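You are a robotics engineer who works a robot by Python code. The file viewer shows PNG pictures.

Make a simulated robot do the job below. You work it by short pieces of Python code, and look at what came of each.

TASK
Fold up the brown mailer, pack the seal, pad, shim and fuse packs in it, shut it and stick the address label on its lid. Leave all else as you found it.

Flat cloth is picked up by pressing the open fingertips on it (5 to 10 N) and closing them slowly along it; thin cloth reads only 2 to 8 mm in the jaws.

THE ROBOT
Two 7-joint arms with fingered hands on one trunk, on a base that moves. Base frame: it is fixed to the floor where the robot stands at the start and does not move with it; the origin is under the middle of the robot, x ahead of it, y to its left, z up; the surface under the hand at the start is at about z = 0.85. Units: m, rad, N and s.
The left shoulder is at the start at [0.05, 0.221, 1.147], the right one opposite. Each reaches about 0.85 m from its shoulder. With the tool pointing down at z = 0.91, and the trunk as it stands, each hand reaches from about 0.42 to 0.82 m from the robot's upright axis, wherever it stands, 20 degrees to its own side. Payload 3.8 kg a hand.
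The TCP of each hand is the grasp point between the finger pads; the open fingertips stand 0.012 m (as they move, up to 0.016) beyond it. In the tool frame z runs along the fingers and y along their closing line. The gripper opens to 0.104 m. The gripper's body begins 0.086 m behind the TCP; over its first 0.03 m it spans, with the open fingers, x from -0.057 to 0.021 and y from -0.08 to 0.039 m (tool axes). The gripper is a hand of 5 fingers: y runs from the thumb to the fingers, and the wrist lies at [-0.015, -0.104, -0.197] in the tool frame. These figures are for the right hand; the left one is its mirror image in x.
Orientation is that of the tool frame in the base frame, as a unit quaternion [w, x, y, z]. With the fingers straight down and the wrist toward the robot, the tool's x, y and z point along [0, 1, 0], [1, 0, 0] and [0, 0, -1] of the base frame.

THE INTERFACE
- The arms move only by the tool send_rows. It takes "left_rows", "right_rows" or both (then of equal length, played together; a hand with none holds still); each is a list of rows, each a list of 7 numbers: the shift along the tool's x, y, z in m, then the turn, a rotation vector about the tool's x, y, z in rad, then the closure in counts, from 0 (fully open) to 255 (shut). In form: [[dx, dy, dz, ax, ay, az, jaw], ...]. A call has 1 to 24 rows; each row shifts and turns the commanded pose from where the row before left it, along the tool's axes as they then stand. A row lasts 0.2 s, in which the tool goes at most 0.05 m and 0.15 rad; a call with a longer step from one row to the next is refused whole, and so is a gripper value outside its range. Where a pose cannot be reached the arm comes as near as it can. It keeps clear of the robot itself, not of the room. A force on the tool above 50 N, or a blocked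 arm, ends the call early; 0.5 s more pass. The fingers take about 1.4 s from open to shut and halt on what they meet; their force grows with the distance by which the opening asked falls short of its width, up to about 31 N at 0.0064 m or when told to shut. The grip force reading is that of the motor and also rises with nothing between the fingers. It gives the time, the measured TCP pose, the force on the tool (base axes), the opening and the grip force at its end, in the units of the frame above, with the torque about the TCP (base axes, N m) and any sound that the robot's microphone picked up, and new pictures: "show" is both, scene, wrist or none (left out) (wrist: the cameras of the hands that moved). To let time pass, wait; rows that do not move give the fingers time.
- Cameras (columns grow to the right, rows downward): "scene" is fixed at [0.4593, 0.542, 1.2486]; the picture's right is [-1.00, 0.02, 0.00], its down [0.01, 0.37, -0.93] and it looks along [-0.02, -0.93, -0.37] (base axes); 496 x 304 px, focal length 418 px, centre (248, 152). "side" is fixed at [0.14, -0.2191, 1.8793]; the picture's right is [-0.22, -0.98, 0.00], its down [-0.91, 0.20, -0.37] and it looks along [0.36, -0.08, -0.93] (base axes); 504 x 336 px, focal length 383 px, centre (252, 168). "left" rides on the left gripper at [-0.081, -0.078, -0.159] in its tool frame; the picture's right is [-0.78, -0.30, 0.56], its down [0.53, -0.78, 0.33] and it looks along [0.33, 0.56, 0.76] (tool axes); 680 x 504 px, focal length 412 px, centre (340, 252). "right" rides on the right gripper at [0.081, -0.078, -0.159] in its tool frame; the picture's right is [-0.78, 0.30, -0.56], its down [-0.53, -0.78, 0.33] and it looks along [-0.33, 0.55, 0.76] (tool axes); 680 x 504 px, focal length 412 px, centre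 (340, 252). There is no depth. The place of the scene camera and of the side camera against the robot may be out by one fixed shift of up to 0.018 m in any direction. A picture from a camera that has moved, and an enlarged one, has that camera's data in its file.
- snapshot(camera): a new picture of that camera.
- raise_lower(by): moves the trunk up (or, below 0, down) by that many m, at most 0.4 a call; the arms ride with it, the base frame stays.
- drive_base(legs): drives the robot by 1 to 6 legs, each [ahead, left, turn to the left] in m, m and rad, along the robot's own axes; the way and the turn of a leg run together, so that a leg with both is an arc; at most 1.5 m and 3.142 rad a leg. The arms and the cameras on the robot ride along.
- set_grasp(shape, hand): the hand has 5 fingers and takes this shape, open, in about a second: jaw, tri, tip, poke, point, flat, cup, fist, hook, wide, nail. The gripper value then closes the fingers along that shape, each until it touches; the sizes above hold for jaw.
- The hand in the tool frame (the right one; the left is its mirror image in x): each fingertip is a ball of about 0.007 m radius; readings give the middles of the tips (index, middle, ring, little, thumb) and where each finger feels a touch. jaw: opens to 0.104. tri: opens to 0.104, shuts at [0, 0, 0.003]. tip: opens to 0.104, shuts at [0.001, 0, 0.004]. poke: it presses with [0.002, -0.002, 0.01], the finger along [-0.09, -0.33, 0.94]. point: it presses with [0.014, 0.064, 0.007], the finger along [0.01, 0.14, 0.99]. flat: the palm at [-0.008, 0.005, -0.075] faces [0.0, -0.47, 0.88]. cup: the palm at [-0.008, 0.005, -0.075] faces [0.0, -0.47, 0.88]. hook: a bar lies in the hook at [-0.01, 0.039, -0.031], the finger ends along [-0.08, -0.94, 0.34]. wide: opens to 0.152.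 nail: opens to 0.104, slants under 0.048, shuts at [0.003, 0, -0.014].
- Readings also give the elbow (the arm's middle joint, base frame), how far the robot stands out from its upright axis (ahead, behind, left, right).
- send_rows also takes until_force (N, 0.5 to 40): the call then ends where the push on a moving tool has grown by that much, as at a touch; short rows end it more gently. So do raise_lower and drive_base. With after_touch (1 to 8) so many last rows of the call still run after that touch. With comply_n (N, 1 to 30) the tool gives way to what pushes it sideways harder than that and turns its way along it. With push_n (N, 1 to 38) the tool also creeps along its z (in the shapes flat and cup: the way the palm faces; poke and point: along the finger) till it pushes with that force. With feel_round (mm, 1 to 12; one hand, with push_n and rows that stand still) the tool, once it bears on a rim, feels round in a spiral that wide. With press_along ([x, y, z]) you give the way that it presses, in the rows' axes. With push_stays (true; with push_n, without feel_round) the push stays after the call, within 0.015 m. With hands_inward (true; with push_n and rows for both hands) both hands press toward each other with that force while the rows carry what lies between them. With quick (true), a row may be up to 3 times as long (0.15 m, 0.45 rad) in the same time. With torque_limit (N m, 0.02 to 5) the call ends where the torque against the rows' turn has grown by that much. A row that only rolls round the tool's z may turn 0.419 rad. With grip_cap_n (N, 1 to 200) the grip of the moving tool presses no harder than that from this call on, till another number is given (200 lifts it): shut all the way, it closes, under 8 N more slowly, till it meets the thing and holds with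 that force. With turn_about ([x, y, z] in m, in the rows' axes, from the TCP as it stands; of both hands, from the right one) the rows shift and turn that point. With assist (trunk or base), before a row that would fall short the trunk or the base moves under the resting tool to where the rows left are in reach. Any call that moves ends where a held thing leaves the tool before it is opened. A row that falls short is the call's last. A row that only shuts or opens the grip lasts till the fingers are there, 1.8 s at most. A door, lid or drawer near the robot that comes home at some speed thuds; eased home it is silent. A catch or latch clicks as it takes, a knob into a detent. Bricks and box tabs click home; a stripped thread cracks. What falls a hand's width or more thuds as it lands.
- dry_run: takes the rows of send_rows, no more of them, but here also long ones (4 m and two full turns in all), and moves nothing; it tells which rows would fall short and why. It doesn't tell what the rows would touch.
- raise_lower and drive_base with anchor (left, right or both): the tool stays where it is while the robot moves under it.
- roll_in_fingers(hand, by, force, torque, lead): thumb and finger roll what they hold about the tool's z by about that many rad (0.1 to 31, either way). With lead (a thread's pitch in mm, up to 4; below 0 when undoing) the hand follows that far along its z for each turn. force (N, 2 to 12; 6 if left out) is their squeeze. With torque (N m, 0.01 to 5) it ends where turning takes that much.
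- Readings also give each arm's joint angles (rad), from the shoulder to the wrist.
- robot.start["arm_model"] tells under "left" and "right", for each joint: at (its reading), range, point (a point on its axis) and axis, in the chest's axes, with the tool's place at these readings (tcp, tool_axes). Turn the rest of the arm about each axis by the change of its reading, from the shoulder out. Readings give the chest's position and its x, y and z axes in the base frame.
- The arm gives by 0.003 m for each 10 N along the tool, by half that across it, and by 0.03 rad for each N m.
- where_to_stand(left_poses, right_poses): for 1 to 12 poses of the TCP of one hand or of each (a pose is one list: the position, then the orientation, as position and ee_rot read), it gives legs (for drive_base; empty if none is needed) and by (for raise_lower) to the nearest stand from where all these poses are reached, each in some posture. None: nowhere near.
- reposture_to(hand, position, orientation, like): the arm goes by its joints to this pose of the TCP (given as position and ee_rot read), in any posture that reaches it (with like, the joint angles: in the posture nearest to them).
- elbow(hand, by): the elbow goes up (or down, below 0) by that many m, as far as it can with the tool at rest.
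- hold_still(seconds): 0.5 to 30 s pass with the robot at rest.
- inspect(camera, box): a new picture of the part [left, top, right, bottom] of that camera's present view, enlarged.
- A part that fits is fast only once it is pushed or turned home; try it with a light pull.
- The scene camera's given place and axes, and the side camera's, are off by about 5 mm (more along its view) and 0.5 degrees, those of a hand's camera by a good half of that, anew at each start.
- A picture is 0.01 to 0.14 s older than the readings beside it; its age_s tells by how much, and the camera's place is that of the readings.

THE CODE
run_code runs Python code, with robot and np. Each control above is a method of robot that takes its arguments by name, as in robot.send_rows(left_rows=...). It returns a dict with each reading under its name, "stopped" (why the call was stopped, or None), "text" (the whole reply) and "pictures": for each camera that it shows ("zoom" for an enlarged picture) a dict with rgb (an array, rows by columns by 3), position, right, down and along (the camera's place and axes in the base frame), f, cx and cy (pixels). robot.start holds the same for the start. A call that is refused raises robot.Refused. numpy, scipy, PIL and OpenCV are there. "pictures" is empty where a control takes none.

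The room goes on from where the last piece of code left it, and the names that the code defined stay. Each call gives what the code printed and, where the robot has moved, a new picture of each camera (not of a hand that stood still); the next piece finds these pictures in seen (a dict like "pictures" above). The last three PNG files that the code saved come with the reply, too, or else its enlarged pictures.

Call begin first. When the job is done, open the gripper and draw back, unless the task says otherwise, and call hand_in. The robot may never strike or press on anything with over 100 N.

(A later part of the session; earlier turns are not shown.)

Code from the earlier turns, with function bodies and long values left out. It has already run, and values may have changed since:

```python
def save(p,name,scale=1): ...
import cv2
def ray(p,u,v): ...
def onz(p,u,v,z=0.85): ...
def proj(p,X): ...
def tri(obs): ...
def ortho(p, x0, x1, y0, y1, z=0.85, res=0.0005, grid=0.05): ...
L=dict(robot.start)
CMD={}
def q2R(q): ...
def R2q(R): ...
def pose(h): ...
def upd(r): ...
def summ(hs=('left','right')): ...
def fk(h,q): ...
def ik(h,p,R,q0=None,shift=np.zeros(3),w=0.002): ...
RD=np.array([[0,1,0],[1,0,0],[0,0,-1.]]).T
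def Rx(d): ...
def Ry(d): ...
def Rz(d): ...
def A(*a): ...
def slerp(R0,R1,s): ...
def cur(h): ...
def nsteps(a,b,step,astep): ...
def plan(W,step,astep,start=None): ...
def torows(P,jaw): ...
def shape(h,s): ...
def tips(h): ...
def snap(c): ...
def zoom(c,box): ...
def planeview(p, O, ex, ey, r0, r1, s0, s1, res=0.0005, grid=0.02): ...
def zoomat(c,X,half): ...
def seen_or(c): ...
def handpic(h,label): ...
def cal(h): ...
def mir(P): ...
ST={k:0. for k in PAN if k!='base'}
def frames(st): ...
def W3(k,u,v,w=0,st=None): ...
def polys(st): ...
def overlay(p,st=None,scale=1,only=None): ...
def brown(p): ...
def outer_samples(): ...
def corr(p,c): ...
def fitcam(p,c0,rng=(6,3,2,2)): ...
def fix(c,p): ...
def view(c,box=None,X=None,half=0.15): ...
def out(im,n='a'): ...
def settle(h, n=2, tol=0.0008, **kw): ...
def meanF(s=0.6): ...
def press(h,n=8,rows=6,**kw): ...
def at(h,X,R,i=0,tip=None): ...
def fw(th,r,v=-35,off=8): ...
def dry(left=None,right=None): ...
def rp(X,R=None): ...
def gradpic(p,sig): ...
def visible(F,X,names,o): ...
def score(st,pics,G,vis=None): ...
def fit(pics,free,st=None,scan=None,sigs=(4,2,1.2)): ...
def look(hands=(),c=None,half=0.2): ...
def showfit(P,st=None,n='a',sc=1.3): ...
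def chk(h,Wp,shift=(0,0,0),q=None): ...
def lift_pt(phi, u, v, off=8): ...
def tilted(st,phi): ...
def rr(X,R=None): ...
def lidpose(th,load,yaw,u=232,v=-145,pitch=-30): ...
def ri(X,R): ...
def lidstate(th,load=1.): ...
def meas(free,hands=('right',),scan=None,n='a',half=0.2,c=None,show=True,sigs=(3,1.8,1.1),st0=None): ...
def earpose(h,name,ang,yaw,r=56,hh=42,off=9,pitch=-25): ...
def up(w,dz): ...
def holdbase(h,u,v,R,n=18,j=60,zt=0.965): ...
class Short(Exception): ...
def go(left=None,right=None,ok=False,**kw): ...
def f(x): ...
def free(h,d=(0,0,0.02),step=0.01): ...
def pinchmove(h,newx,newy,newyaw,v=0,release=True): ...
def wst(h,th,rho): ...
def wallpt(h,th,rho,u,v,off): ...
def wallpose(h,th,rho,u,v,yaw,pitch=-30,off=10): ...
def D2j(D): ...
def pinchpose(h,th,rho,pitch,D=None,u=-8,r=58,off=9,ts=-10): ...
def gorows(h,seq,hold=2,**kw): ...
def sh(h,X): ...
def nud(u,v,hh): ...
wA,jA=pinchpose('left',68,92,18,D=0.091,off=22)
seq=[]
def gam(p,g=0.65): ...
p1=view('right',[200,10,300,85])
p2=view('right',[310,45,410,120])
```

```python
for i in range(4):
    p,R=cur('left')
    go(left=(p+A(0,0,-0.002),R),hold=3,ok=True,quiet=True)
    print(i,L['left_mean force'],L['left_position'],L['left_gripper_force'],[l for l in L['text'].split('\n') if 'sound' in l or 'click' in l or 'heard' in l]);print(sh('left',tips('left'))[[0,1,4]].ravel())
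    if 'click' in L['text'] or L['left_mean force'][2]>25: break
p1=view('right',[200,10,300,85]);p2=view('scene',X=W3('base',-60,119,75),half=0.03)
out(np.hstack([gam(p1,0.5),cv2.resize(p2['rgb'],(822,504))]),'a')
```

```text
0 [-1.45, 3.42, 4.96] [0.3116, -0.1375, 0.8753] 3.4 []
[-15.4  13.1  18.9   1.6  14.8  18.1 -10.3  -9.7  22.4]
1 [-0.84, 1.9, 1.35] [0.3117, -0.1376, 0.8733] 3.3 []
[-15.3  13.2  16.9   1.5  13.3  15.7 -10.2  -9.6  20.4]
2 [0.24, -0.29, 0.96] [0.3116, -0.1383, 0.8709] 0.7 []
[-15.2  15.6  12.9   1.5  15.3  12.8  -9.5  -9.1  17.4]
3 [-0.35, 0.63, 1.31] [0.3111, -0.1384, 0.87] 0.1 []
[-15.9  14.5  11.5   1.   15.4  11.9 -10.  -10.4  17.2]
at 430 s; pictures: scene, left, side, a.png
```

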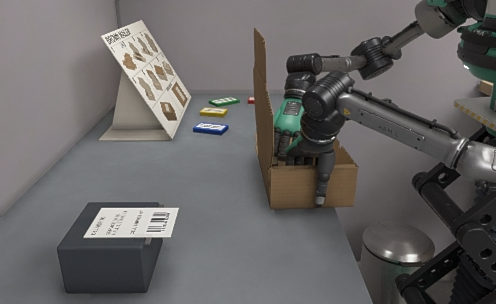

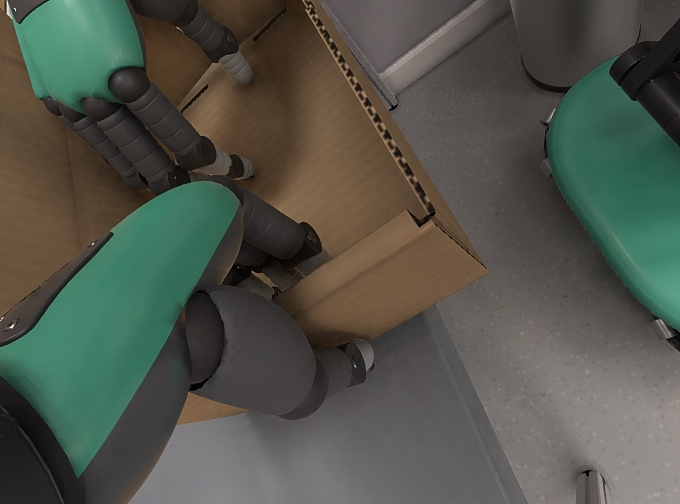

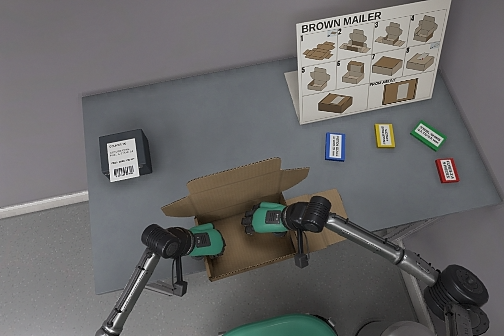

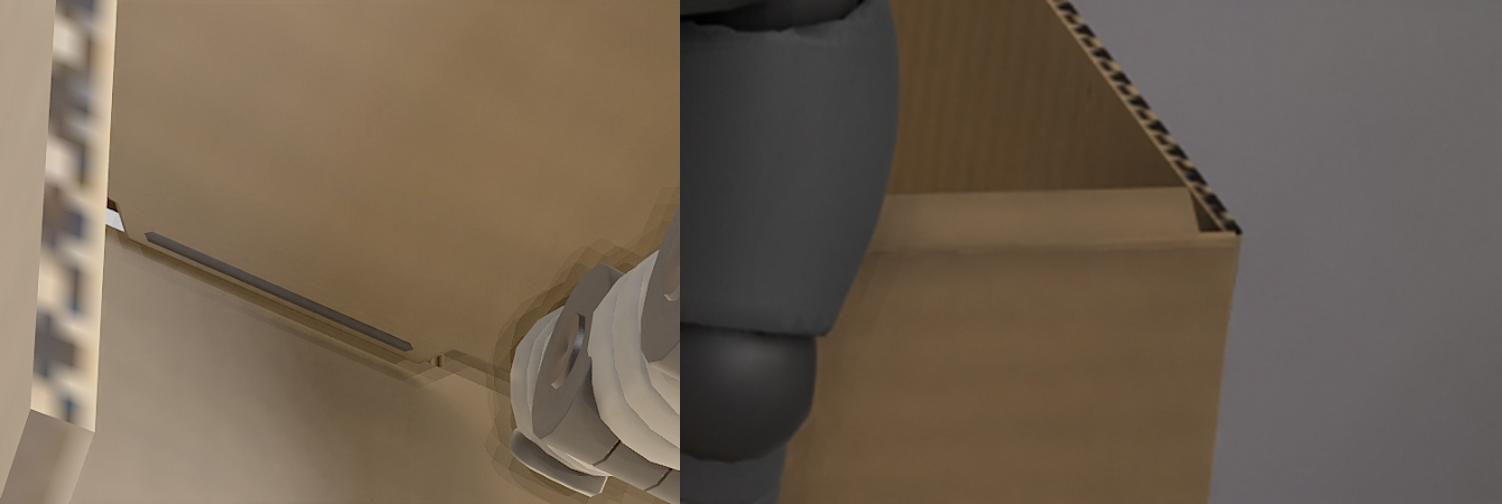

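```python
def snd(): return [l for l in L['text'].split('\n') if any(w in l for w in('sound','click','heard','thud','crack'))]
print(L.get('left_touch'))
w,_=pinchpose('left',90,180,-6,r=48)
go(left=w,step=0.006,hold=1,ok=True,quiet=True);print(sh('left',tips('left'))[[0,1,4]].ravel(),L['left_gripper_force'],snd())
go(left=cur('left'),jl=255,hold=3,grip_cap_n=28,ok=True,quiet=True);print(sh('left',tips('left'))[[0,1,4]].ravel(),L['left_gripper_force'],L['left_mean force'],snd())
for i in range(4):
    p,R=cur('left')
    go(left=(p+A(0,0,-0.002),R),hold=3,ok=True,quiet=True)
    print(i,L['left_mean force'],L['left_position'],L['left_gripper_force'],snd());print(sh('left',tips('left'))[[0,1,4]].ravel())
    if 'click' in L['text'] or L['left_mean force'][2]>25: break
p1=view('right',[200,10,300,85]);p2=view('scene',X=W3('base',-60,119,75),half=0.03)
out(np.hstack([gam(p1,0.5),cv2.resize(p2['rgb'],(822,504))]),'a')
```

```text
[[-0.0062, 0.0048, 0.005], None, None, None, [-0.0011, -0.007, 0.0018]]
[-16.9  15.8  29.3   0.3  15.9  29.1 -10.8 -10.1  32.9] 0.4 []
[-16.   10.4  28.1   0.7  10.7  29.3 -11.3  -7.1  31.8] 28.2 [-0.52, 2.98, 0.39] []
0 [-0.55, 4.5, 1.28] [0.3108, -0.1362, 0.884] 28.0 []
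[-16.   10.5  27.9   0.6  10.8  29.1 -11.3  -7.   31.6]
1 [-0.42, 2.83, 2.81] [0.3107, -0.1361, 0.8839] 28.2 []
[-16.1  10.4  27.8   0.5  10.7  29.1 -11.4  -7.1  31.5]
2 [-0.78, 3.19, 6.53] [0.3104, -0.1357, 0.8833] 27.6 []
[-16.4  10.   27.2   0.2  10.3  28.5 -10.8  -8.2  30.1]
3 [-1.28, 4.76, 11.22] [0.3104, -0.136, 0.8829] 28.0 []
[-16.4   8.9  26.7   0.2  10.6  28.1 -10.8  -7.9  29.7]
at 436 s; pictures: scene, left, side, a.png
```

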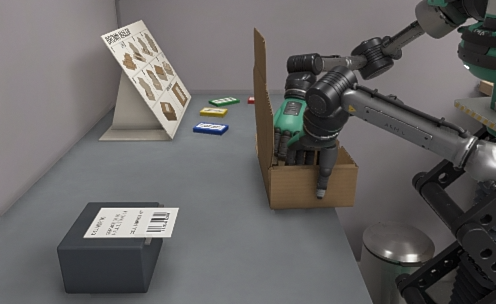

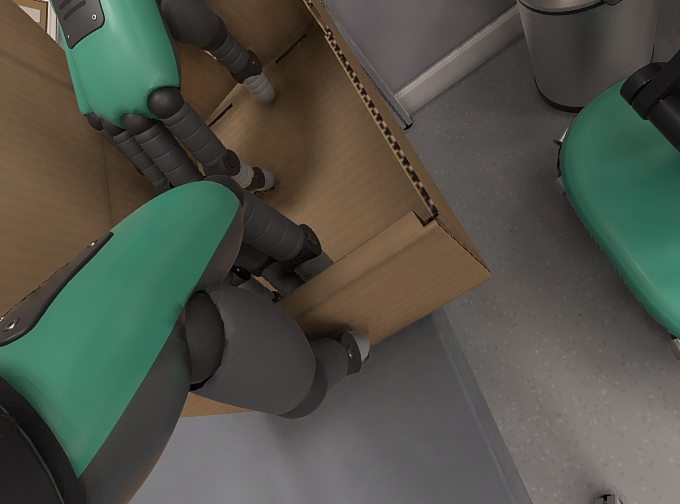

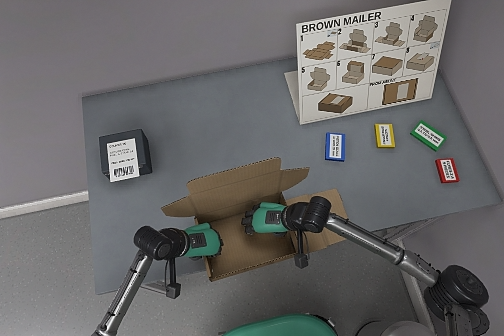

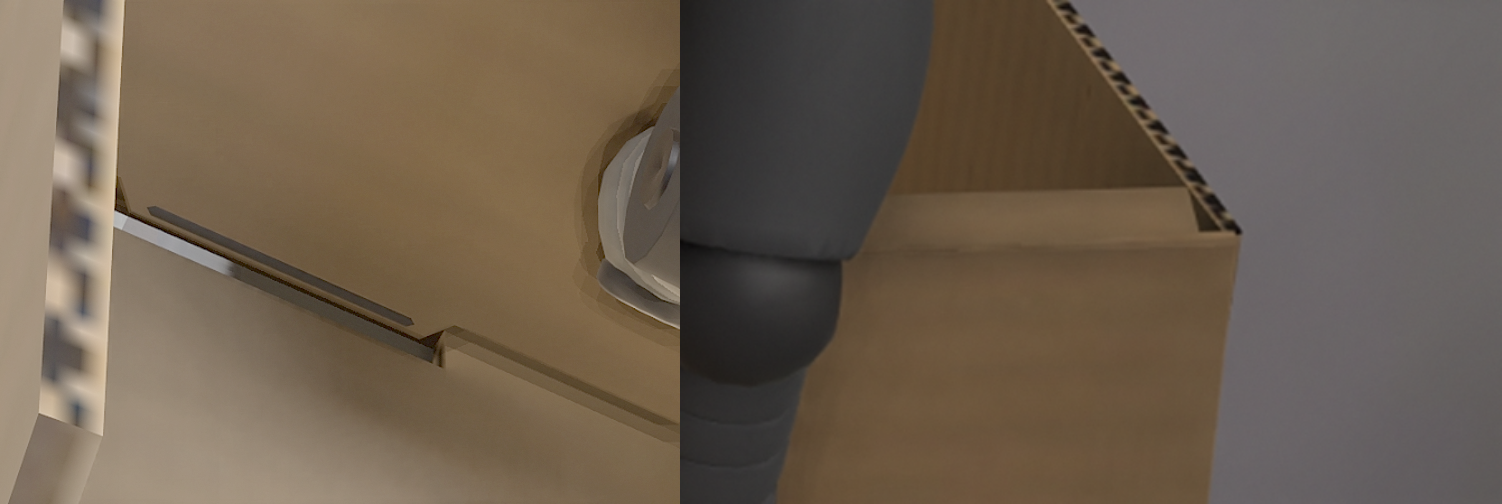

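```python
p,R=cur('left');go(left=(p+A(0,0,0.007),R),hold=1,ok=True,quiet=True)
go(left=cur('left'),jl=215,hold=2,ok=True,quiet=True);print(L.get('left_touch'),L['left_gripper_force'],snd())
go(left=cur('left'),jl=170,hold=2,ok=True);print(sh('left',tips('left'))[[0,1,4]].ravel(),snd())
p1=view('right',[200,10,300,85]);p2=view('scene',X=W3('base',-60,119,75),half=0.03)
out(np.hstack([gam(p1,0.5),cv2.resize(p2['rgb'],(822,504))]),'a')
```

```text
[[-0.006, 0.0056, 0.0031], [0.0101, 0.0062, 0.0026], None, None, [-0.0011, -0.0041, -0.0001]] 6.6 []
t 440.0 stopped: None
  left [ 0.3111 -0.1374  0.885 ] z [-0.01  0.1  -0.99] y [ 0.06 -0.99 -0.1 ] F [-0.2, -0.9, -0.1] gap 0.0347 gf 0.0 jaw
  > left_mean force: [-0.19, 0.16, 0.34]
  > left_touch: [[-0.0065, 0.0189, 0.0057], -, -, -, -]
  > right_mean force: [-0.54, -0.2, 19.75]
  > right_still pressing with: 20
  > right_touch: [[0.0104, 0.0373, 0.0123], -, -, -, [0.0042, -0.0413, 0.0109]]
  > left joints allow a turn about the tool's z of: [2.618, -2.618]
   err left [-2.1  0.6 -0.7] mm 0.2 deg  q [0.62, 0.73, -0.668, 1.857, 1.299, -1.421, -0.782]
[-16.2  27.4  26.5   1.2  27.8  26.3  -9.5 -22.4  32.5] []
at 440 s; pictures: scene, left, side, a.png
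```

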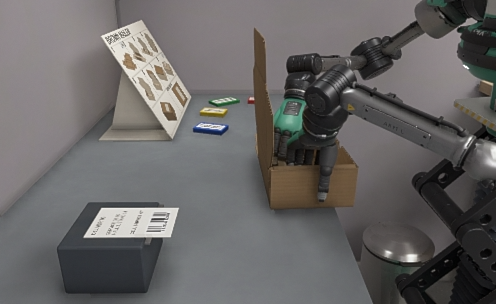

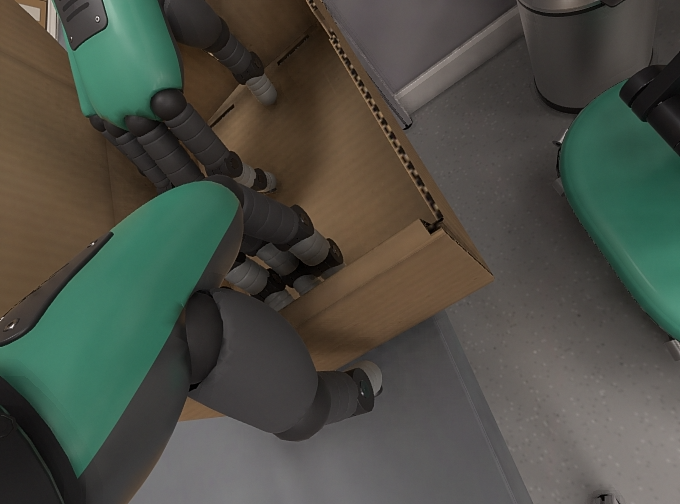

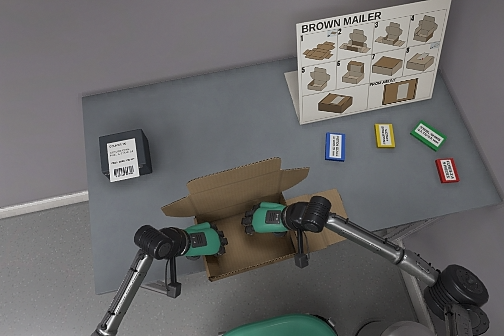

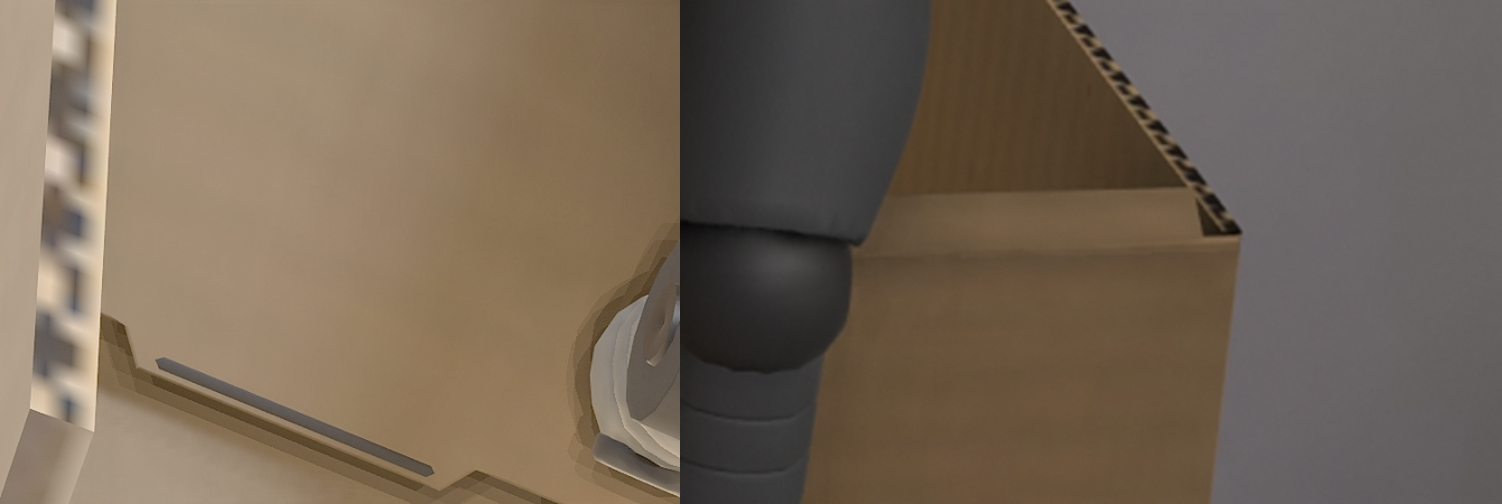

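```python
go(left=(cur('left')[0]+A(0,-0.012,0.012),cur('left')[1]),jl=110,hold=2,ok=True,quiet=True)
go(left=(cur('left')[0]+A(0,0.0,0.09),Rz(ST['yaw']-90)@RD),step=0.015,hold=1,ok=True,quiet=True)
go(left=(cur('left')[0]+A(0,0.09,0.02),cur('left')[1]),hold=1,quiet=True)
p1=view('right',[150,0,510,200]);p2=view('scene',X=W3('base',-60,119,75),half=0.03)
out(np.hstack([gam(p1,0.6),cv2.resize(p2['rgb'],(822,504))]),'b')
st=meas(['x','y','yaw','outL','rimL','inL','back'],hands=('left','right'),st0={**wst('left',85,140),'rimL':50,'inL':90},scan={'outL':10,'inL':20},n='a')
```

```text
fit 498.6 {'x': 0.3283, 'y': -0.2521, 'yaw': 3.7, 'outL': 87.5, 'rimL': 50.1, 'inL': 84.6, 'back': 86.4}
at 444 s; pictures: scene, left, side, b.png, a.png
```

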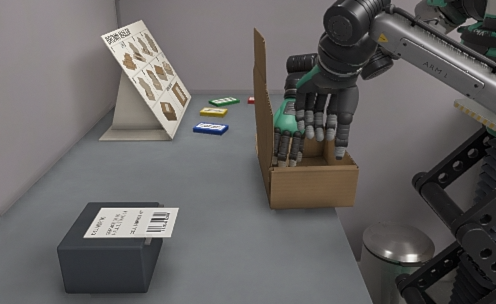

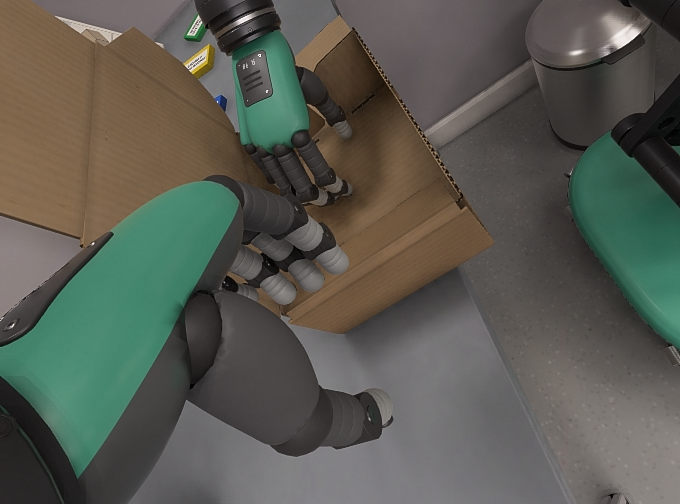

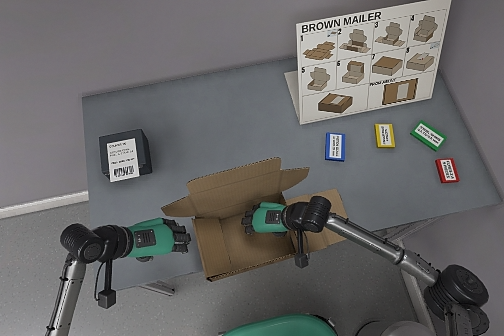

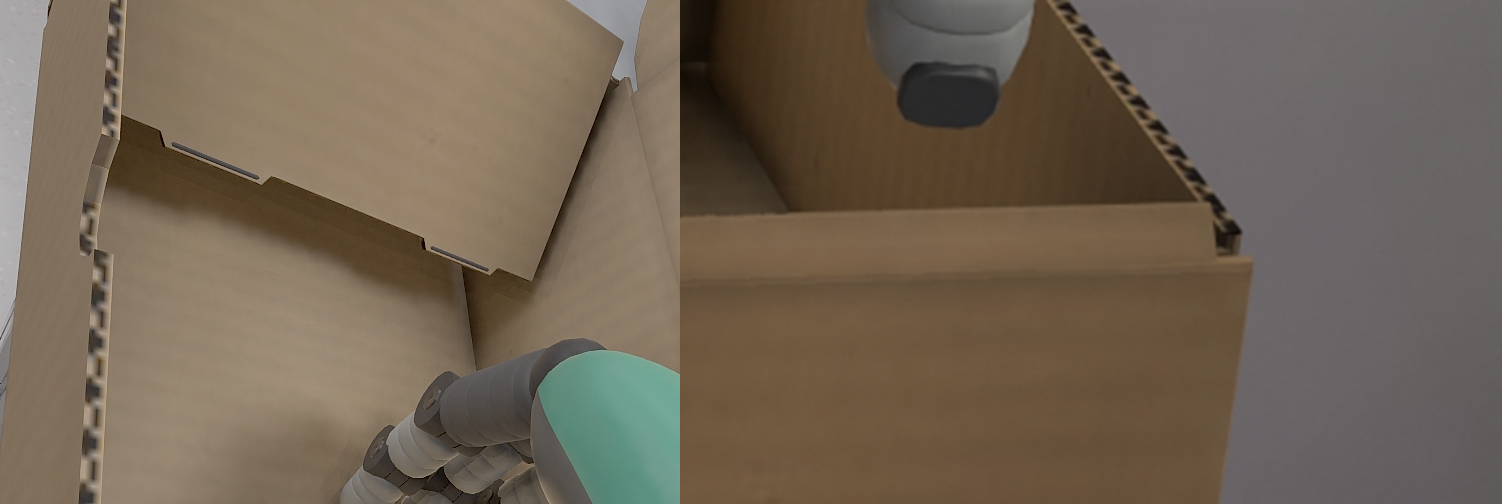

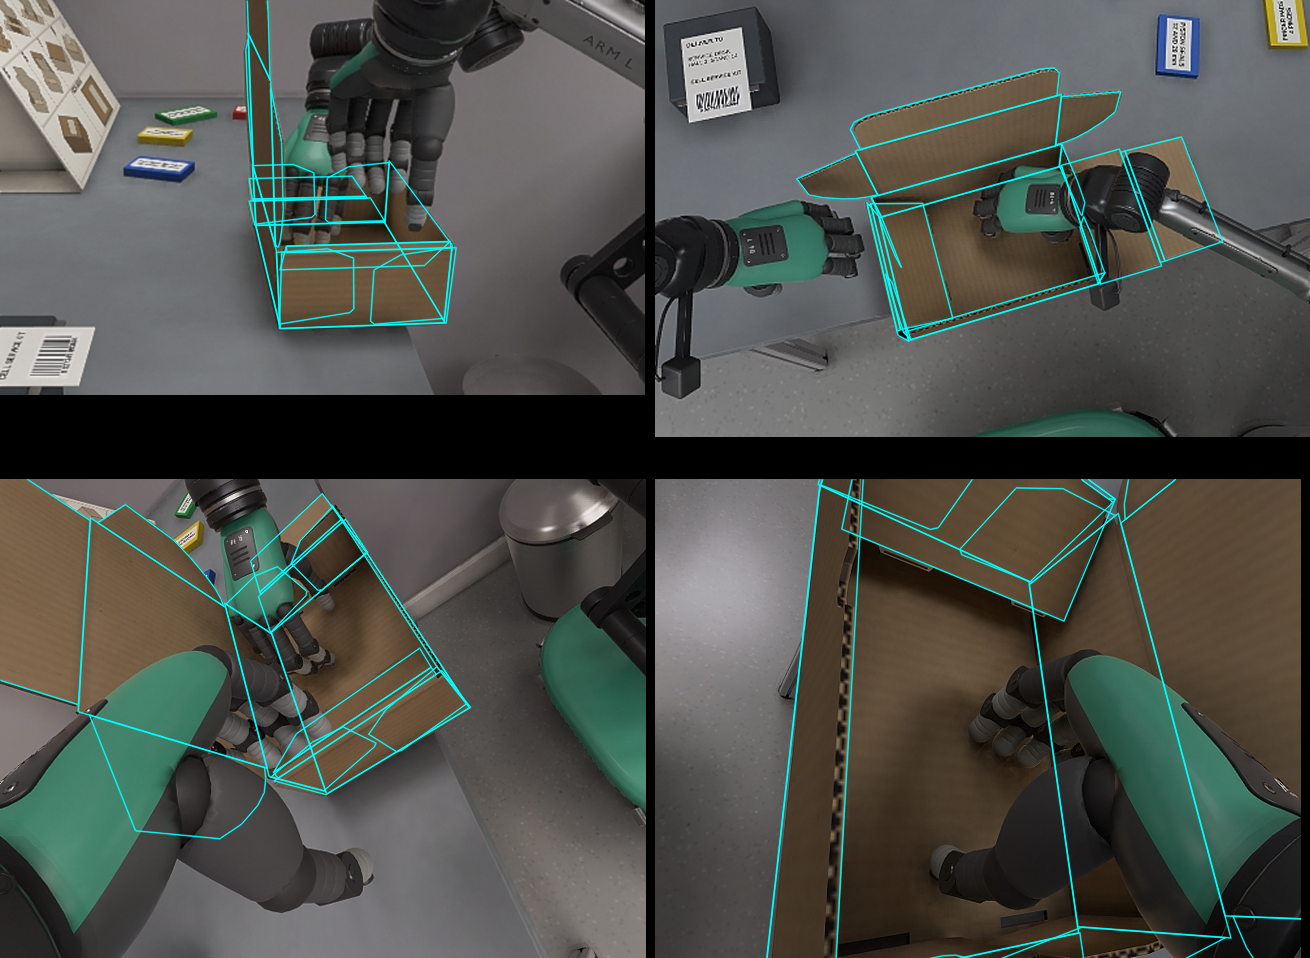

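```python
ST.update(st)
free('right',(0,0,0.03))
go(right=[(A(0.335,-0.30,0.97),Rz(68)@RD),(A(0.33,-0.40,0.985),Rz(60)@RD@Rx(-5))],step=0.02,quiet=True)
go(left=(cur('left')[0]+A(0,0.02,0.02),Rz(ST['yaw']-90)@RD@Rx(-15)),quiet=True)
shape('left','flat')
def palmpose(h,u,v,hh,pitch=-28,yaw=90):
    sv=1 if h=='left' else -1
    return at(h,W3('base',u,v,hh),Rz(ST['yaw']-sv*yaw)@RD@Rx(pitch),tip=A(0.008*sv,0.005,-0.075))
go(left=[palmpose('left',-6,116,135),palmpose('left',-6,116,110)],step=0.02,hold=1,quiet=True);settle('left')
go(left=palmpose('left',-6,116,70),step=0.004,until_force=4)
p,R=pose('left');print(sh('left',p+R@A(0.008,0.005,-0.075)),sh('left',tips('left')))
out(np.hstack([gam(view('right',X=W3('base',0,116,60),half=0.07)),cv2.resize(view('scene',X=W3('base',0,119,75),half=0.06)['rgb'],(822,504))]),'a')
```

```text
left flat [[-0.0113, 0.0931, -0.0213], [0.0108, 0.103, -0.0169], [0.0319, 0.0917, -0.0169], [0.0539, 0.0725, -0.0308], [-0.0469, 0.053, -0.0462]] 0.0959 None
t 456.9 stopped: stopped in row 7 (left hand): the force on the tool changed by as much as was asked; the commanded pose now lies on the row's line, as far along as the tool got
  left [ 0.3073 -0.1675  0.8759] z [ 0.03 -0.47 -0.88] y [ 0.05 -0.88  0.47] F [1.0, -0.2, 2.6] gap 0.0 gf 0.1 flat
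  > left_touch: [-, -, -, -, [-0.0176, -0.0053, -0.0714]]
  > left joints allow a turn about the tool's z of: [2.269, -2.793]
  > stopped in row 7 (left hand): the force on the tool changed by as much as was asked; the commanded pose now lies on the row's line, as far along as the tool got
   err left [-1.6  0.5 22.5] mm 0.3 deg  q [0.283, 0.625, -0.353, 1.723, 1.716, -1.236, -1.269]
[[-7.6  2.5 92.5]] [[-27.6 106.8  89.9]
 [ -5.3 118.   90.2]
 [ 17.  109.4  91.6]
 [ 38.2  82.7  89. ]
 [-57.   60.5  91.7]]
at 457 s; pictures: scene, right, left, side, a.png
```

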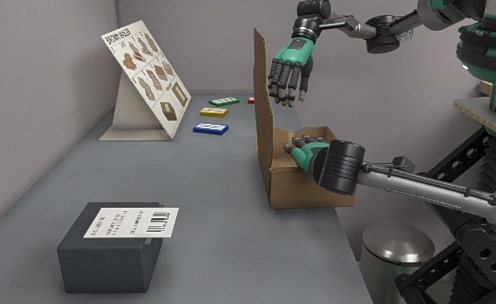

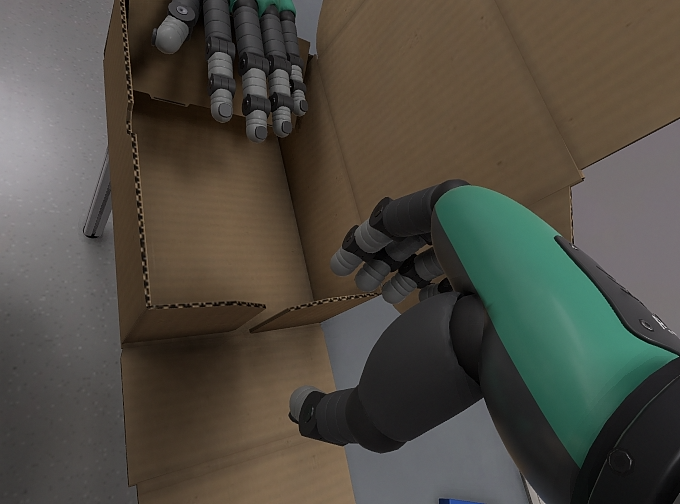

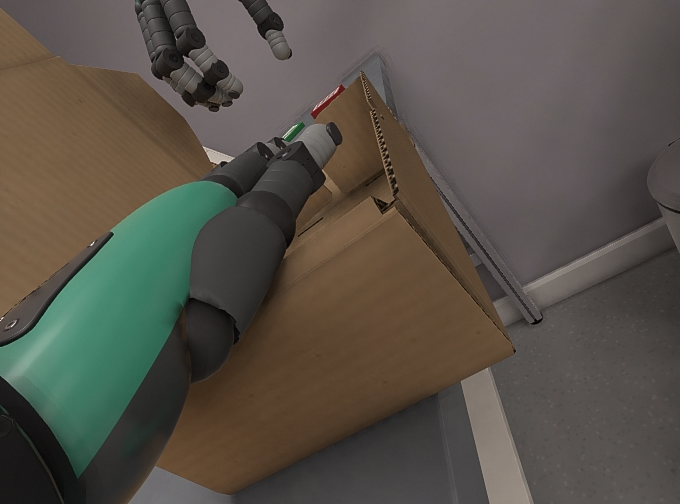

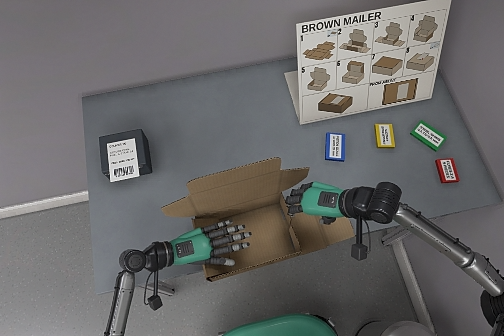

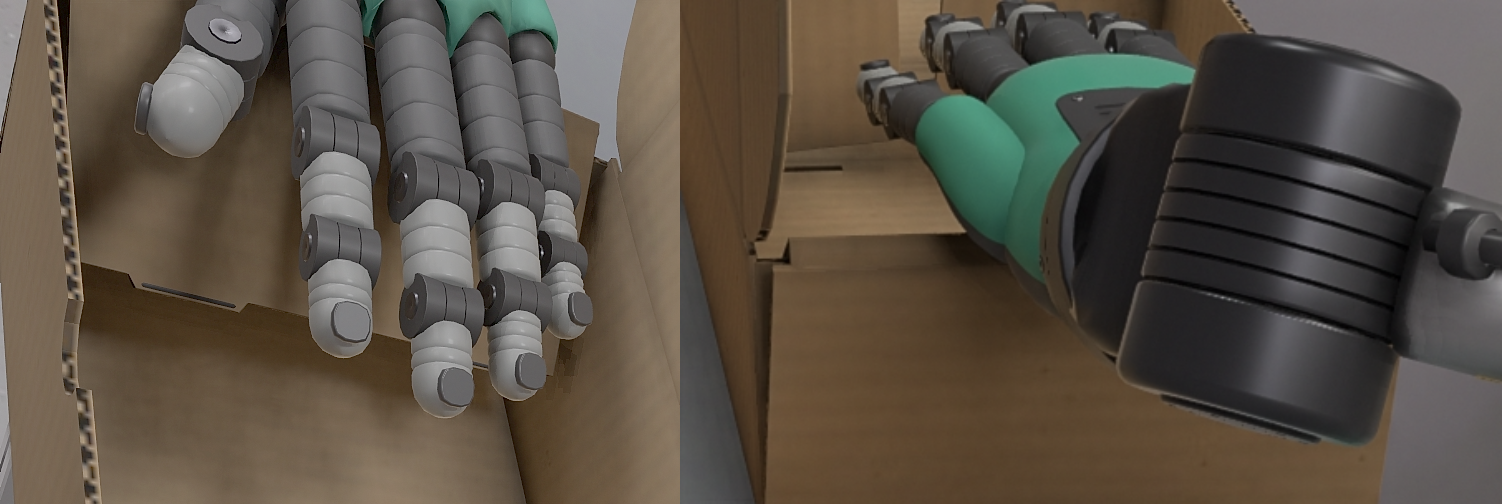

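```python
free('left',(0,0,0.008))
p,R=pose('left');go(left=(p+Rz(ST['yaw'])@A(0.016,0,0),R),hold=1,quiet=True)
go(left=(cur('left')[0]+A(0,0,-0.02),R),step=0.003,until_force=4,quiet=True)
ims=[]
def rimpic():
    return gam(view('left',X=W3('base',-73,116,78),half=0.016))[::2,::2]
ims.append(rimpic())
for n in (15,28):
    press('left',n,rows=8);ims.append(rimpic())
    p,R=pose('left');print(sh('left',p+R@A(0.008,0.005,-0.075)))
out(np.hstack(ims),'a')
out(gam(view('right',X=W3('base',0,116,40),half=0.07)),'b')
```

```text
t 461.8 stopped: None
  left [ 0.323  -0.1653  0.8731] z [ 0.03 -0.46 -0.89] y [ 0.06 -0.88  0.46] F [-0.3, 0.0, 15.7] gap 0.0 gf 0.2 flat
  > left_mean force: [-1.08, 0.48, 12.87]
  > left_still pressing with: 15
  > left_touch: [-, -, -, -, [-0.0195, -0.0049, -0.0731]]
  > right_mean force: [-0.1, 0.16, 0.15]
  > left joints allow a turn about the tool's z of: [2.269, -2.793]
[[ 8.5  1.8 89.9]]
t 463.9 stopped: None
  left [ 0.3233 -0.1665  0.8718] z [ 0.02 -0.45 -0.89] y [ 0.06 -0.89  0.45] F [-2.2, 1.3, 27.2] gap 0.0 gf 0.1 flat
  > left_mean force: [-1.43, 0.85, 25.48]
  > left_still pressing with: 28
  > left_touch: [-, -, -, -, [-0.0205, -0.0047, -0.0735]]
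  > right_mean force: [-0.05, 0.1, -0.08]
  > left joints allow a turn about the tool's z of: [2.094, -2.793]
[[ 9.   3.6 88.8]]
at 464 s; pictures: scene, left, side, a.png, b.png
```

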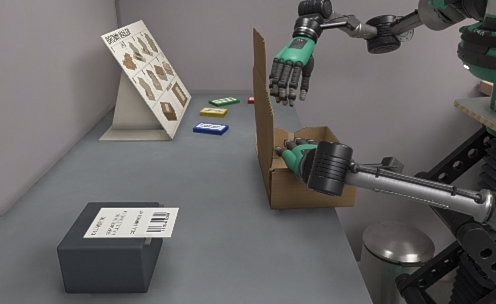

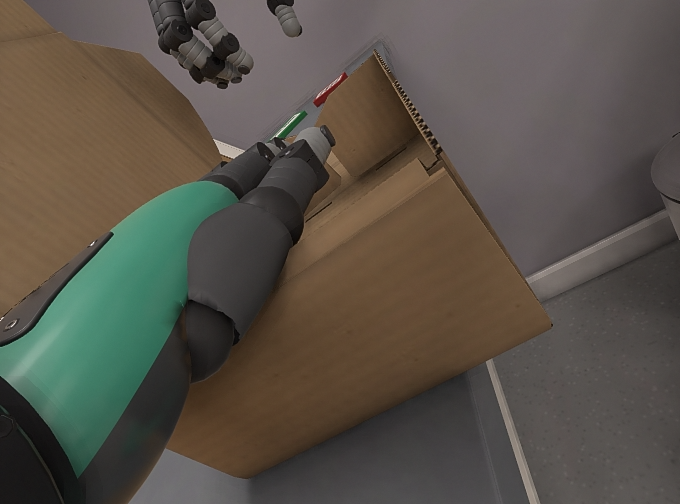

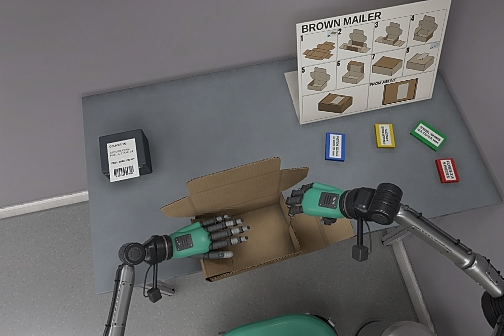

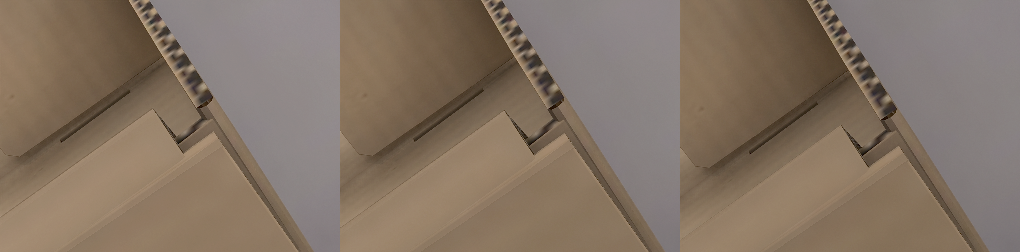

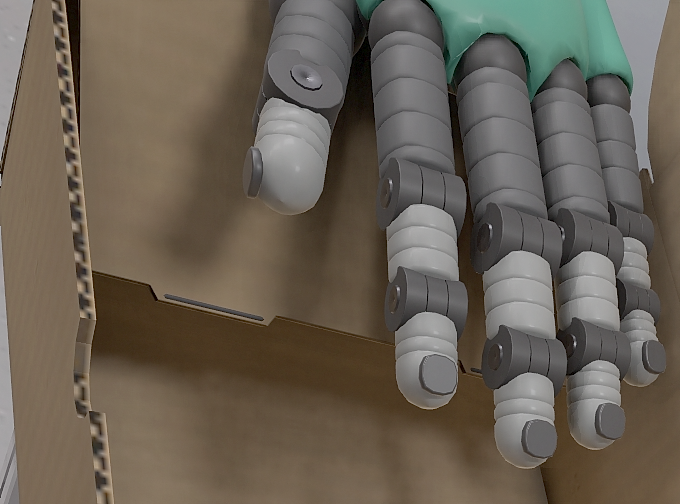

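```python
def innertip(side='L',cam='right'):
    p=view(cam,X=W3('base',0,(85 if side=='L' else -85),30),half=0.06);return p
ims=[rimpic()]
p0=innertip()
for d,n in ((0.004,30),(0.004,35)):
    CMD.pop('left',None);p,R=pose('left')
    go(left=(p+Rz(ST['yaw'])@A(0,-d,0),R),step=0.001,push_n=n,push_stays=True,hold=5,ok=True)
    p,R=pose('left');print(sh('left',p+R@A(0.008,0.005,-0.075)),snd());ims.append(rimpic())
out(np.hstack(ims),'a')
out(np.hstack([gam(p0),gam(innertip())]),'b')
```

```text
t 466.1 stopped: None
  left [ 0.3242 -0.1721  0.8674] z [ 0.03 -0.45 -0.89] y [ 0.06 -0.89  0.45] F [-3.2, -3.7, 30.2] gap 0.0 gf 0.0 flat
  > left_mean force: [-1.32, -1.83, 27.38]
  > left_still pressing with: 30
  > left_touch: [-, -, -, -, [-0.0189, -0.0056, -0.0739]]
  > right_mean force: [0.01, -0.21, -0.16]
  > left joints allow a turn about the tool's z of: [2.094, -2.967]
   err left [ 0.6 -1.6 -4.4] mm 0.3 deg  q [0.347, 0.586, -0.387, 1.637, 1.688, -1.25, -1.272]
[[ 9.4  9.5 84.5]] []
t 468.4 stopped: None
  left [ 0.3248 -0.1754  0.8659] z [ 0.02 -0.45 -0.89] y [ 0.06 -0.89  0.45] F [-1.0, 0.6, 34.2] gap 0.0 gf 0.1 flat
  > left_mean force: [-0.85, -0.8, 34.4]
  > left_still pressing with: 35
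  > left_touch: [-, -, -, -, [-0.02, -0.0066, -0.0749]]
  > right_mean force: [0.15, -0.05, 0.13]
  > left joints allow a turn about the tool's z of: [2.094, -2.967]
   err left [ 0.3  0.7 -1.5] mm 0.4 deg  q [0.356, 0.579, -0.396, 1.634, 1.679, -1.246, -1.265]
[[10.1 13.1 83.1]] []
at 468 s; pictures: scene, left, side, a.png, b.png
```

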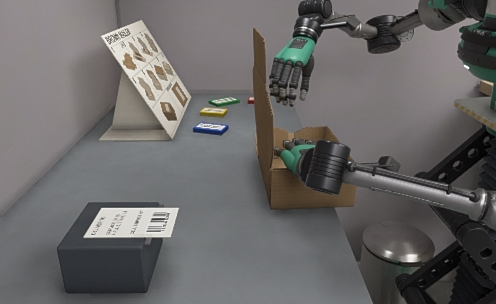

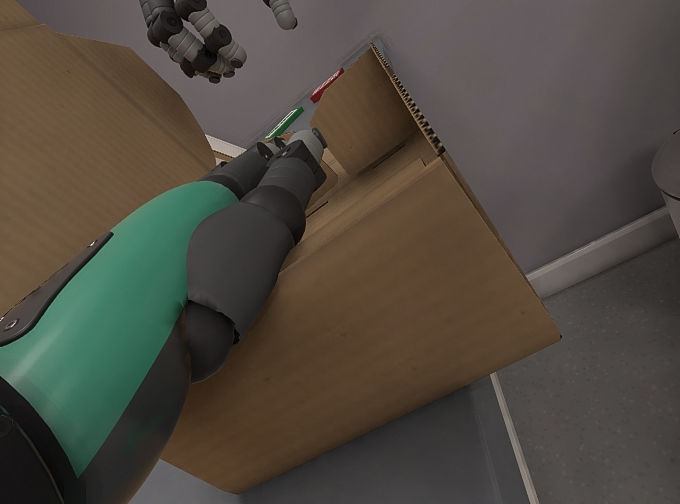

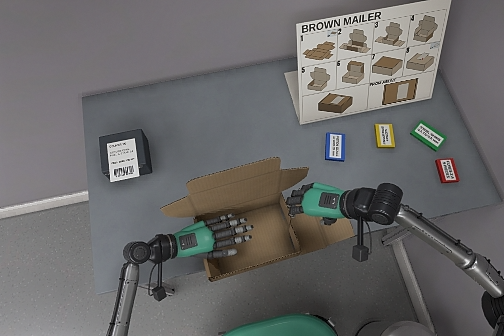

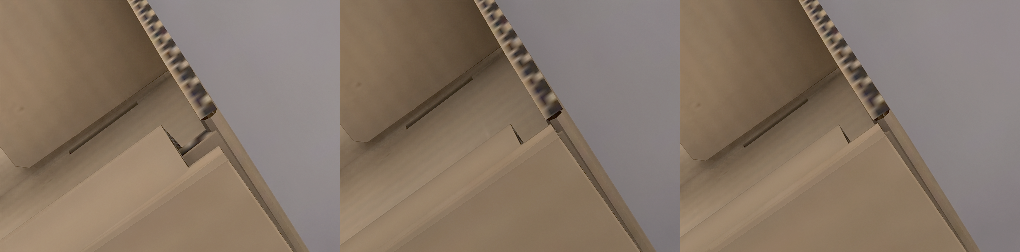

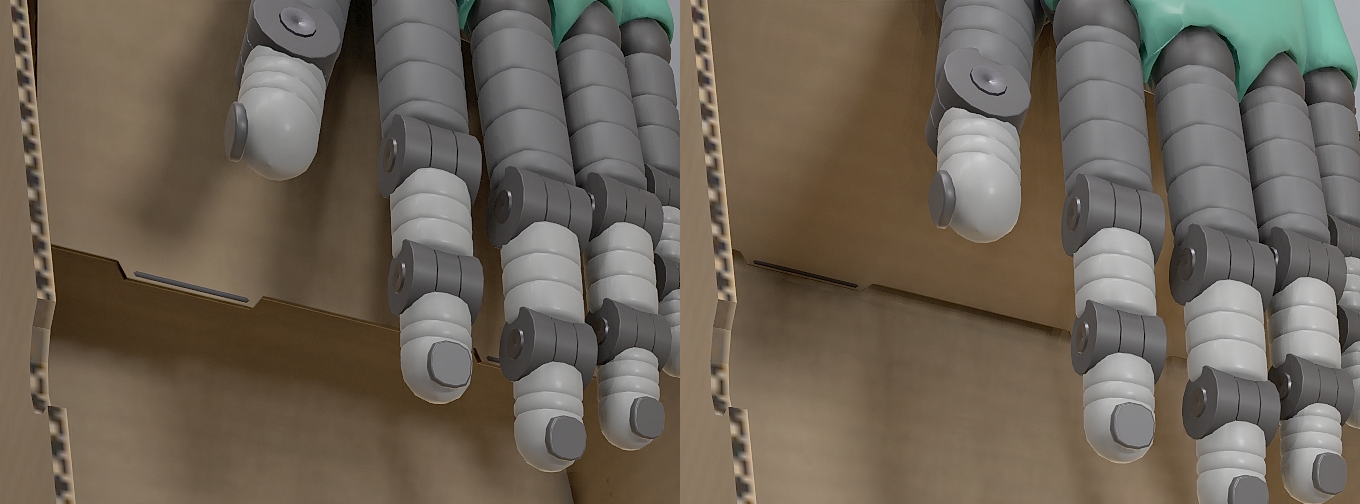

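```python
meanF(15);print(snd())
free('left',(0,0.004,0.03),step=0.006)
go(left=(cur('left')[0]+A(0,0.07,0.05),Rz(ST['yaw']-90)@RD@Rx(-20)),quiet=True)
p2=view('scene',X=W3('base',-60,119,75),half=0.03)
out(np.hstack([gam(innertip()),cv2.resize(p2['rgb'],(822,504))]),'b')
st=meas(['x','y','yaw','outL','rimL','inL','back'],hands=('left','right'),st0={**wst('left',88,150),'rimL':70,'inL':80},scan={'outL':6,'inL':20},show=False)
```

```text
[]
fit 543.7 {'x': 0.3278, 'y': -0.2476, 'yaw': 3.7, 'outL': 90.7, 'rimL': 70.1, 'inL': 59.4, 'back': 86.3}
at 487 s; pictures: scene, left, side, b.png
```

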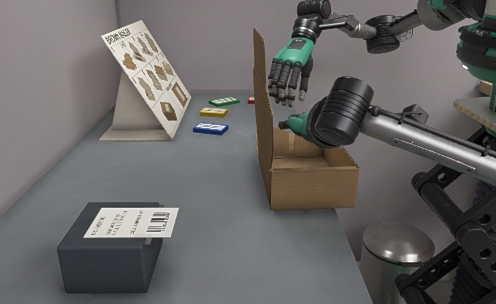

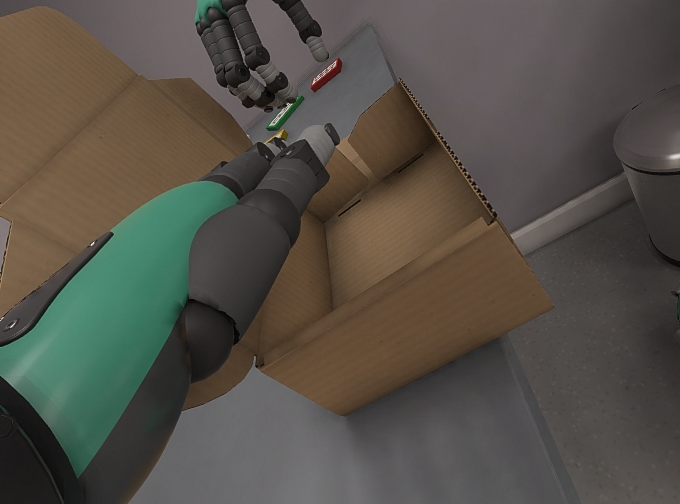

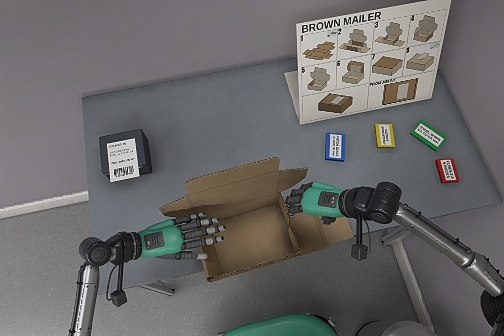

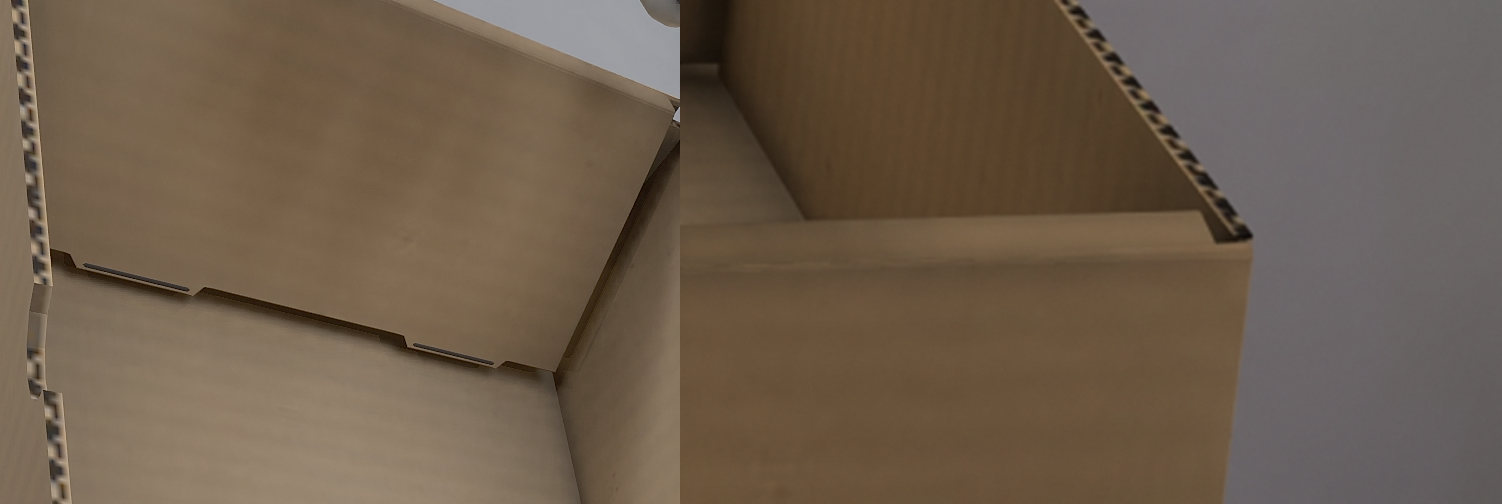

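```python
st=meas(['x','y','yaw','outL','rimL','inL'],hands=('left','right'),st0={**ST,'y':-0.2476,'outL':90,'rimL':80,'inL':80},scan={'inL':8},show=False,sigs=(2,1.1));ST.update(st)
go(left=(A(cur('left')[0][0],cur('left')[0][1],0.985),Rz(ST['yaw']-90)@RD@Rx(-5)),quiet=True)
shape('left','jaw')
def straddle(h,s,hh,pitch=-4,u=-8):
    sv=1 if h=='left' else -1
    return (W3('base',u,sv*(119-s),hh),Rz(ST['yaw']-sv*90)@RD@Rx(-pitch))
go(left=straddle('left',18,125),jl=120,hold=2,quiet=True)
go(left=straddle('left',18,30),step=0.012,hold=1,quiet=True);print(settle('left'));print(sh('left',tips('left'))[[0,1,4]].ravel(),L.get('left_touch'))
seq=[(straddle('left',s,30),j) for s,j in ((17,140),(14,160),(11,175),(8.5,190),(6,205),(4,220),(3,235),(3,255))]
gorows('left',seq,hold=4,grip_cap_n=25);print(sh('left',tips('left'))[[0,1,4]].ravel(),snd())
out(gam(innertip()),'b')
```

```text
fit 537.5 {'x': 0.3279, 'y': -0.2475, 'yaw': 3.8, 'outL': 90.3, 'rimL': 79.6, 'inL': 72.2}
left jaw [[-0.006, 0.059, 0.0021], [0.0109, 0.0605, 0.0028], [0.028, 0.0623, -0.0011], [0.0436, 0.0591, -0.021], [-0.0081, -0.0531, 0.0042]] 0.0974 None
[-0.0014  0.0018 -0.0002]
[-12.9  54.6  23.6   4.4  54.8  24.3  -6.1 -15.2  28.6] [None, None, None, None, [-0.0195, -0.0061, -0.0751]]
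t 496.5 stopped: None
  left [ 0.3131 -0.1345  0.8811] z [-0.    0.06 -1.  ] y [ 0.06 -1.   -0.06] F [0.0, -1.2, -0.7] gap 0.0094 gf 25.3 jaw
  > left_mean force: [-0.12, -0.03, -0.13]
  > left_touch: [[-0.0094, 0.0064, 0.0038], [0.0101, 0.0058, 0.0031], [0.0277, 0.0026, -0.0015], -, [-0.0024, -0.0043, 0.0015]]
  > right_mean force: [-0.12, 0.22, 0.06]
  > left joints allow a turn about the tool's z of: [2.618, -2.618]
   err [ 0.8 -2.2 -0.9]
[-15.9  15.2  25.    3.4  15.3  25.9  -8.9  -3.5  28.8] []
at 497 s; pictures: scene, left, side, b.png
```

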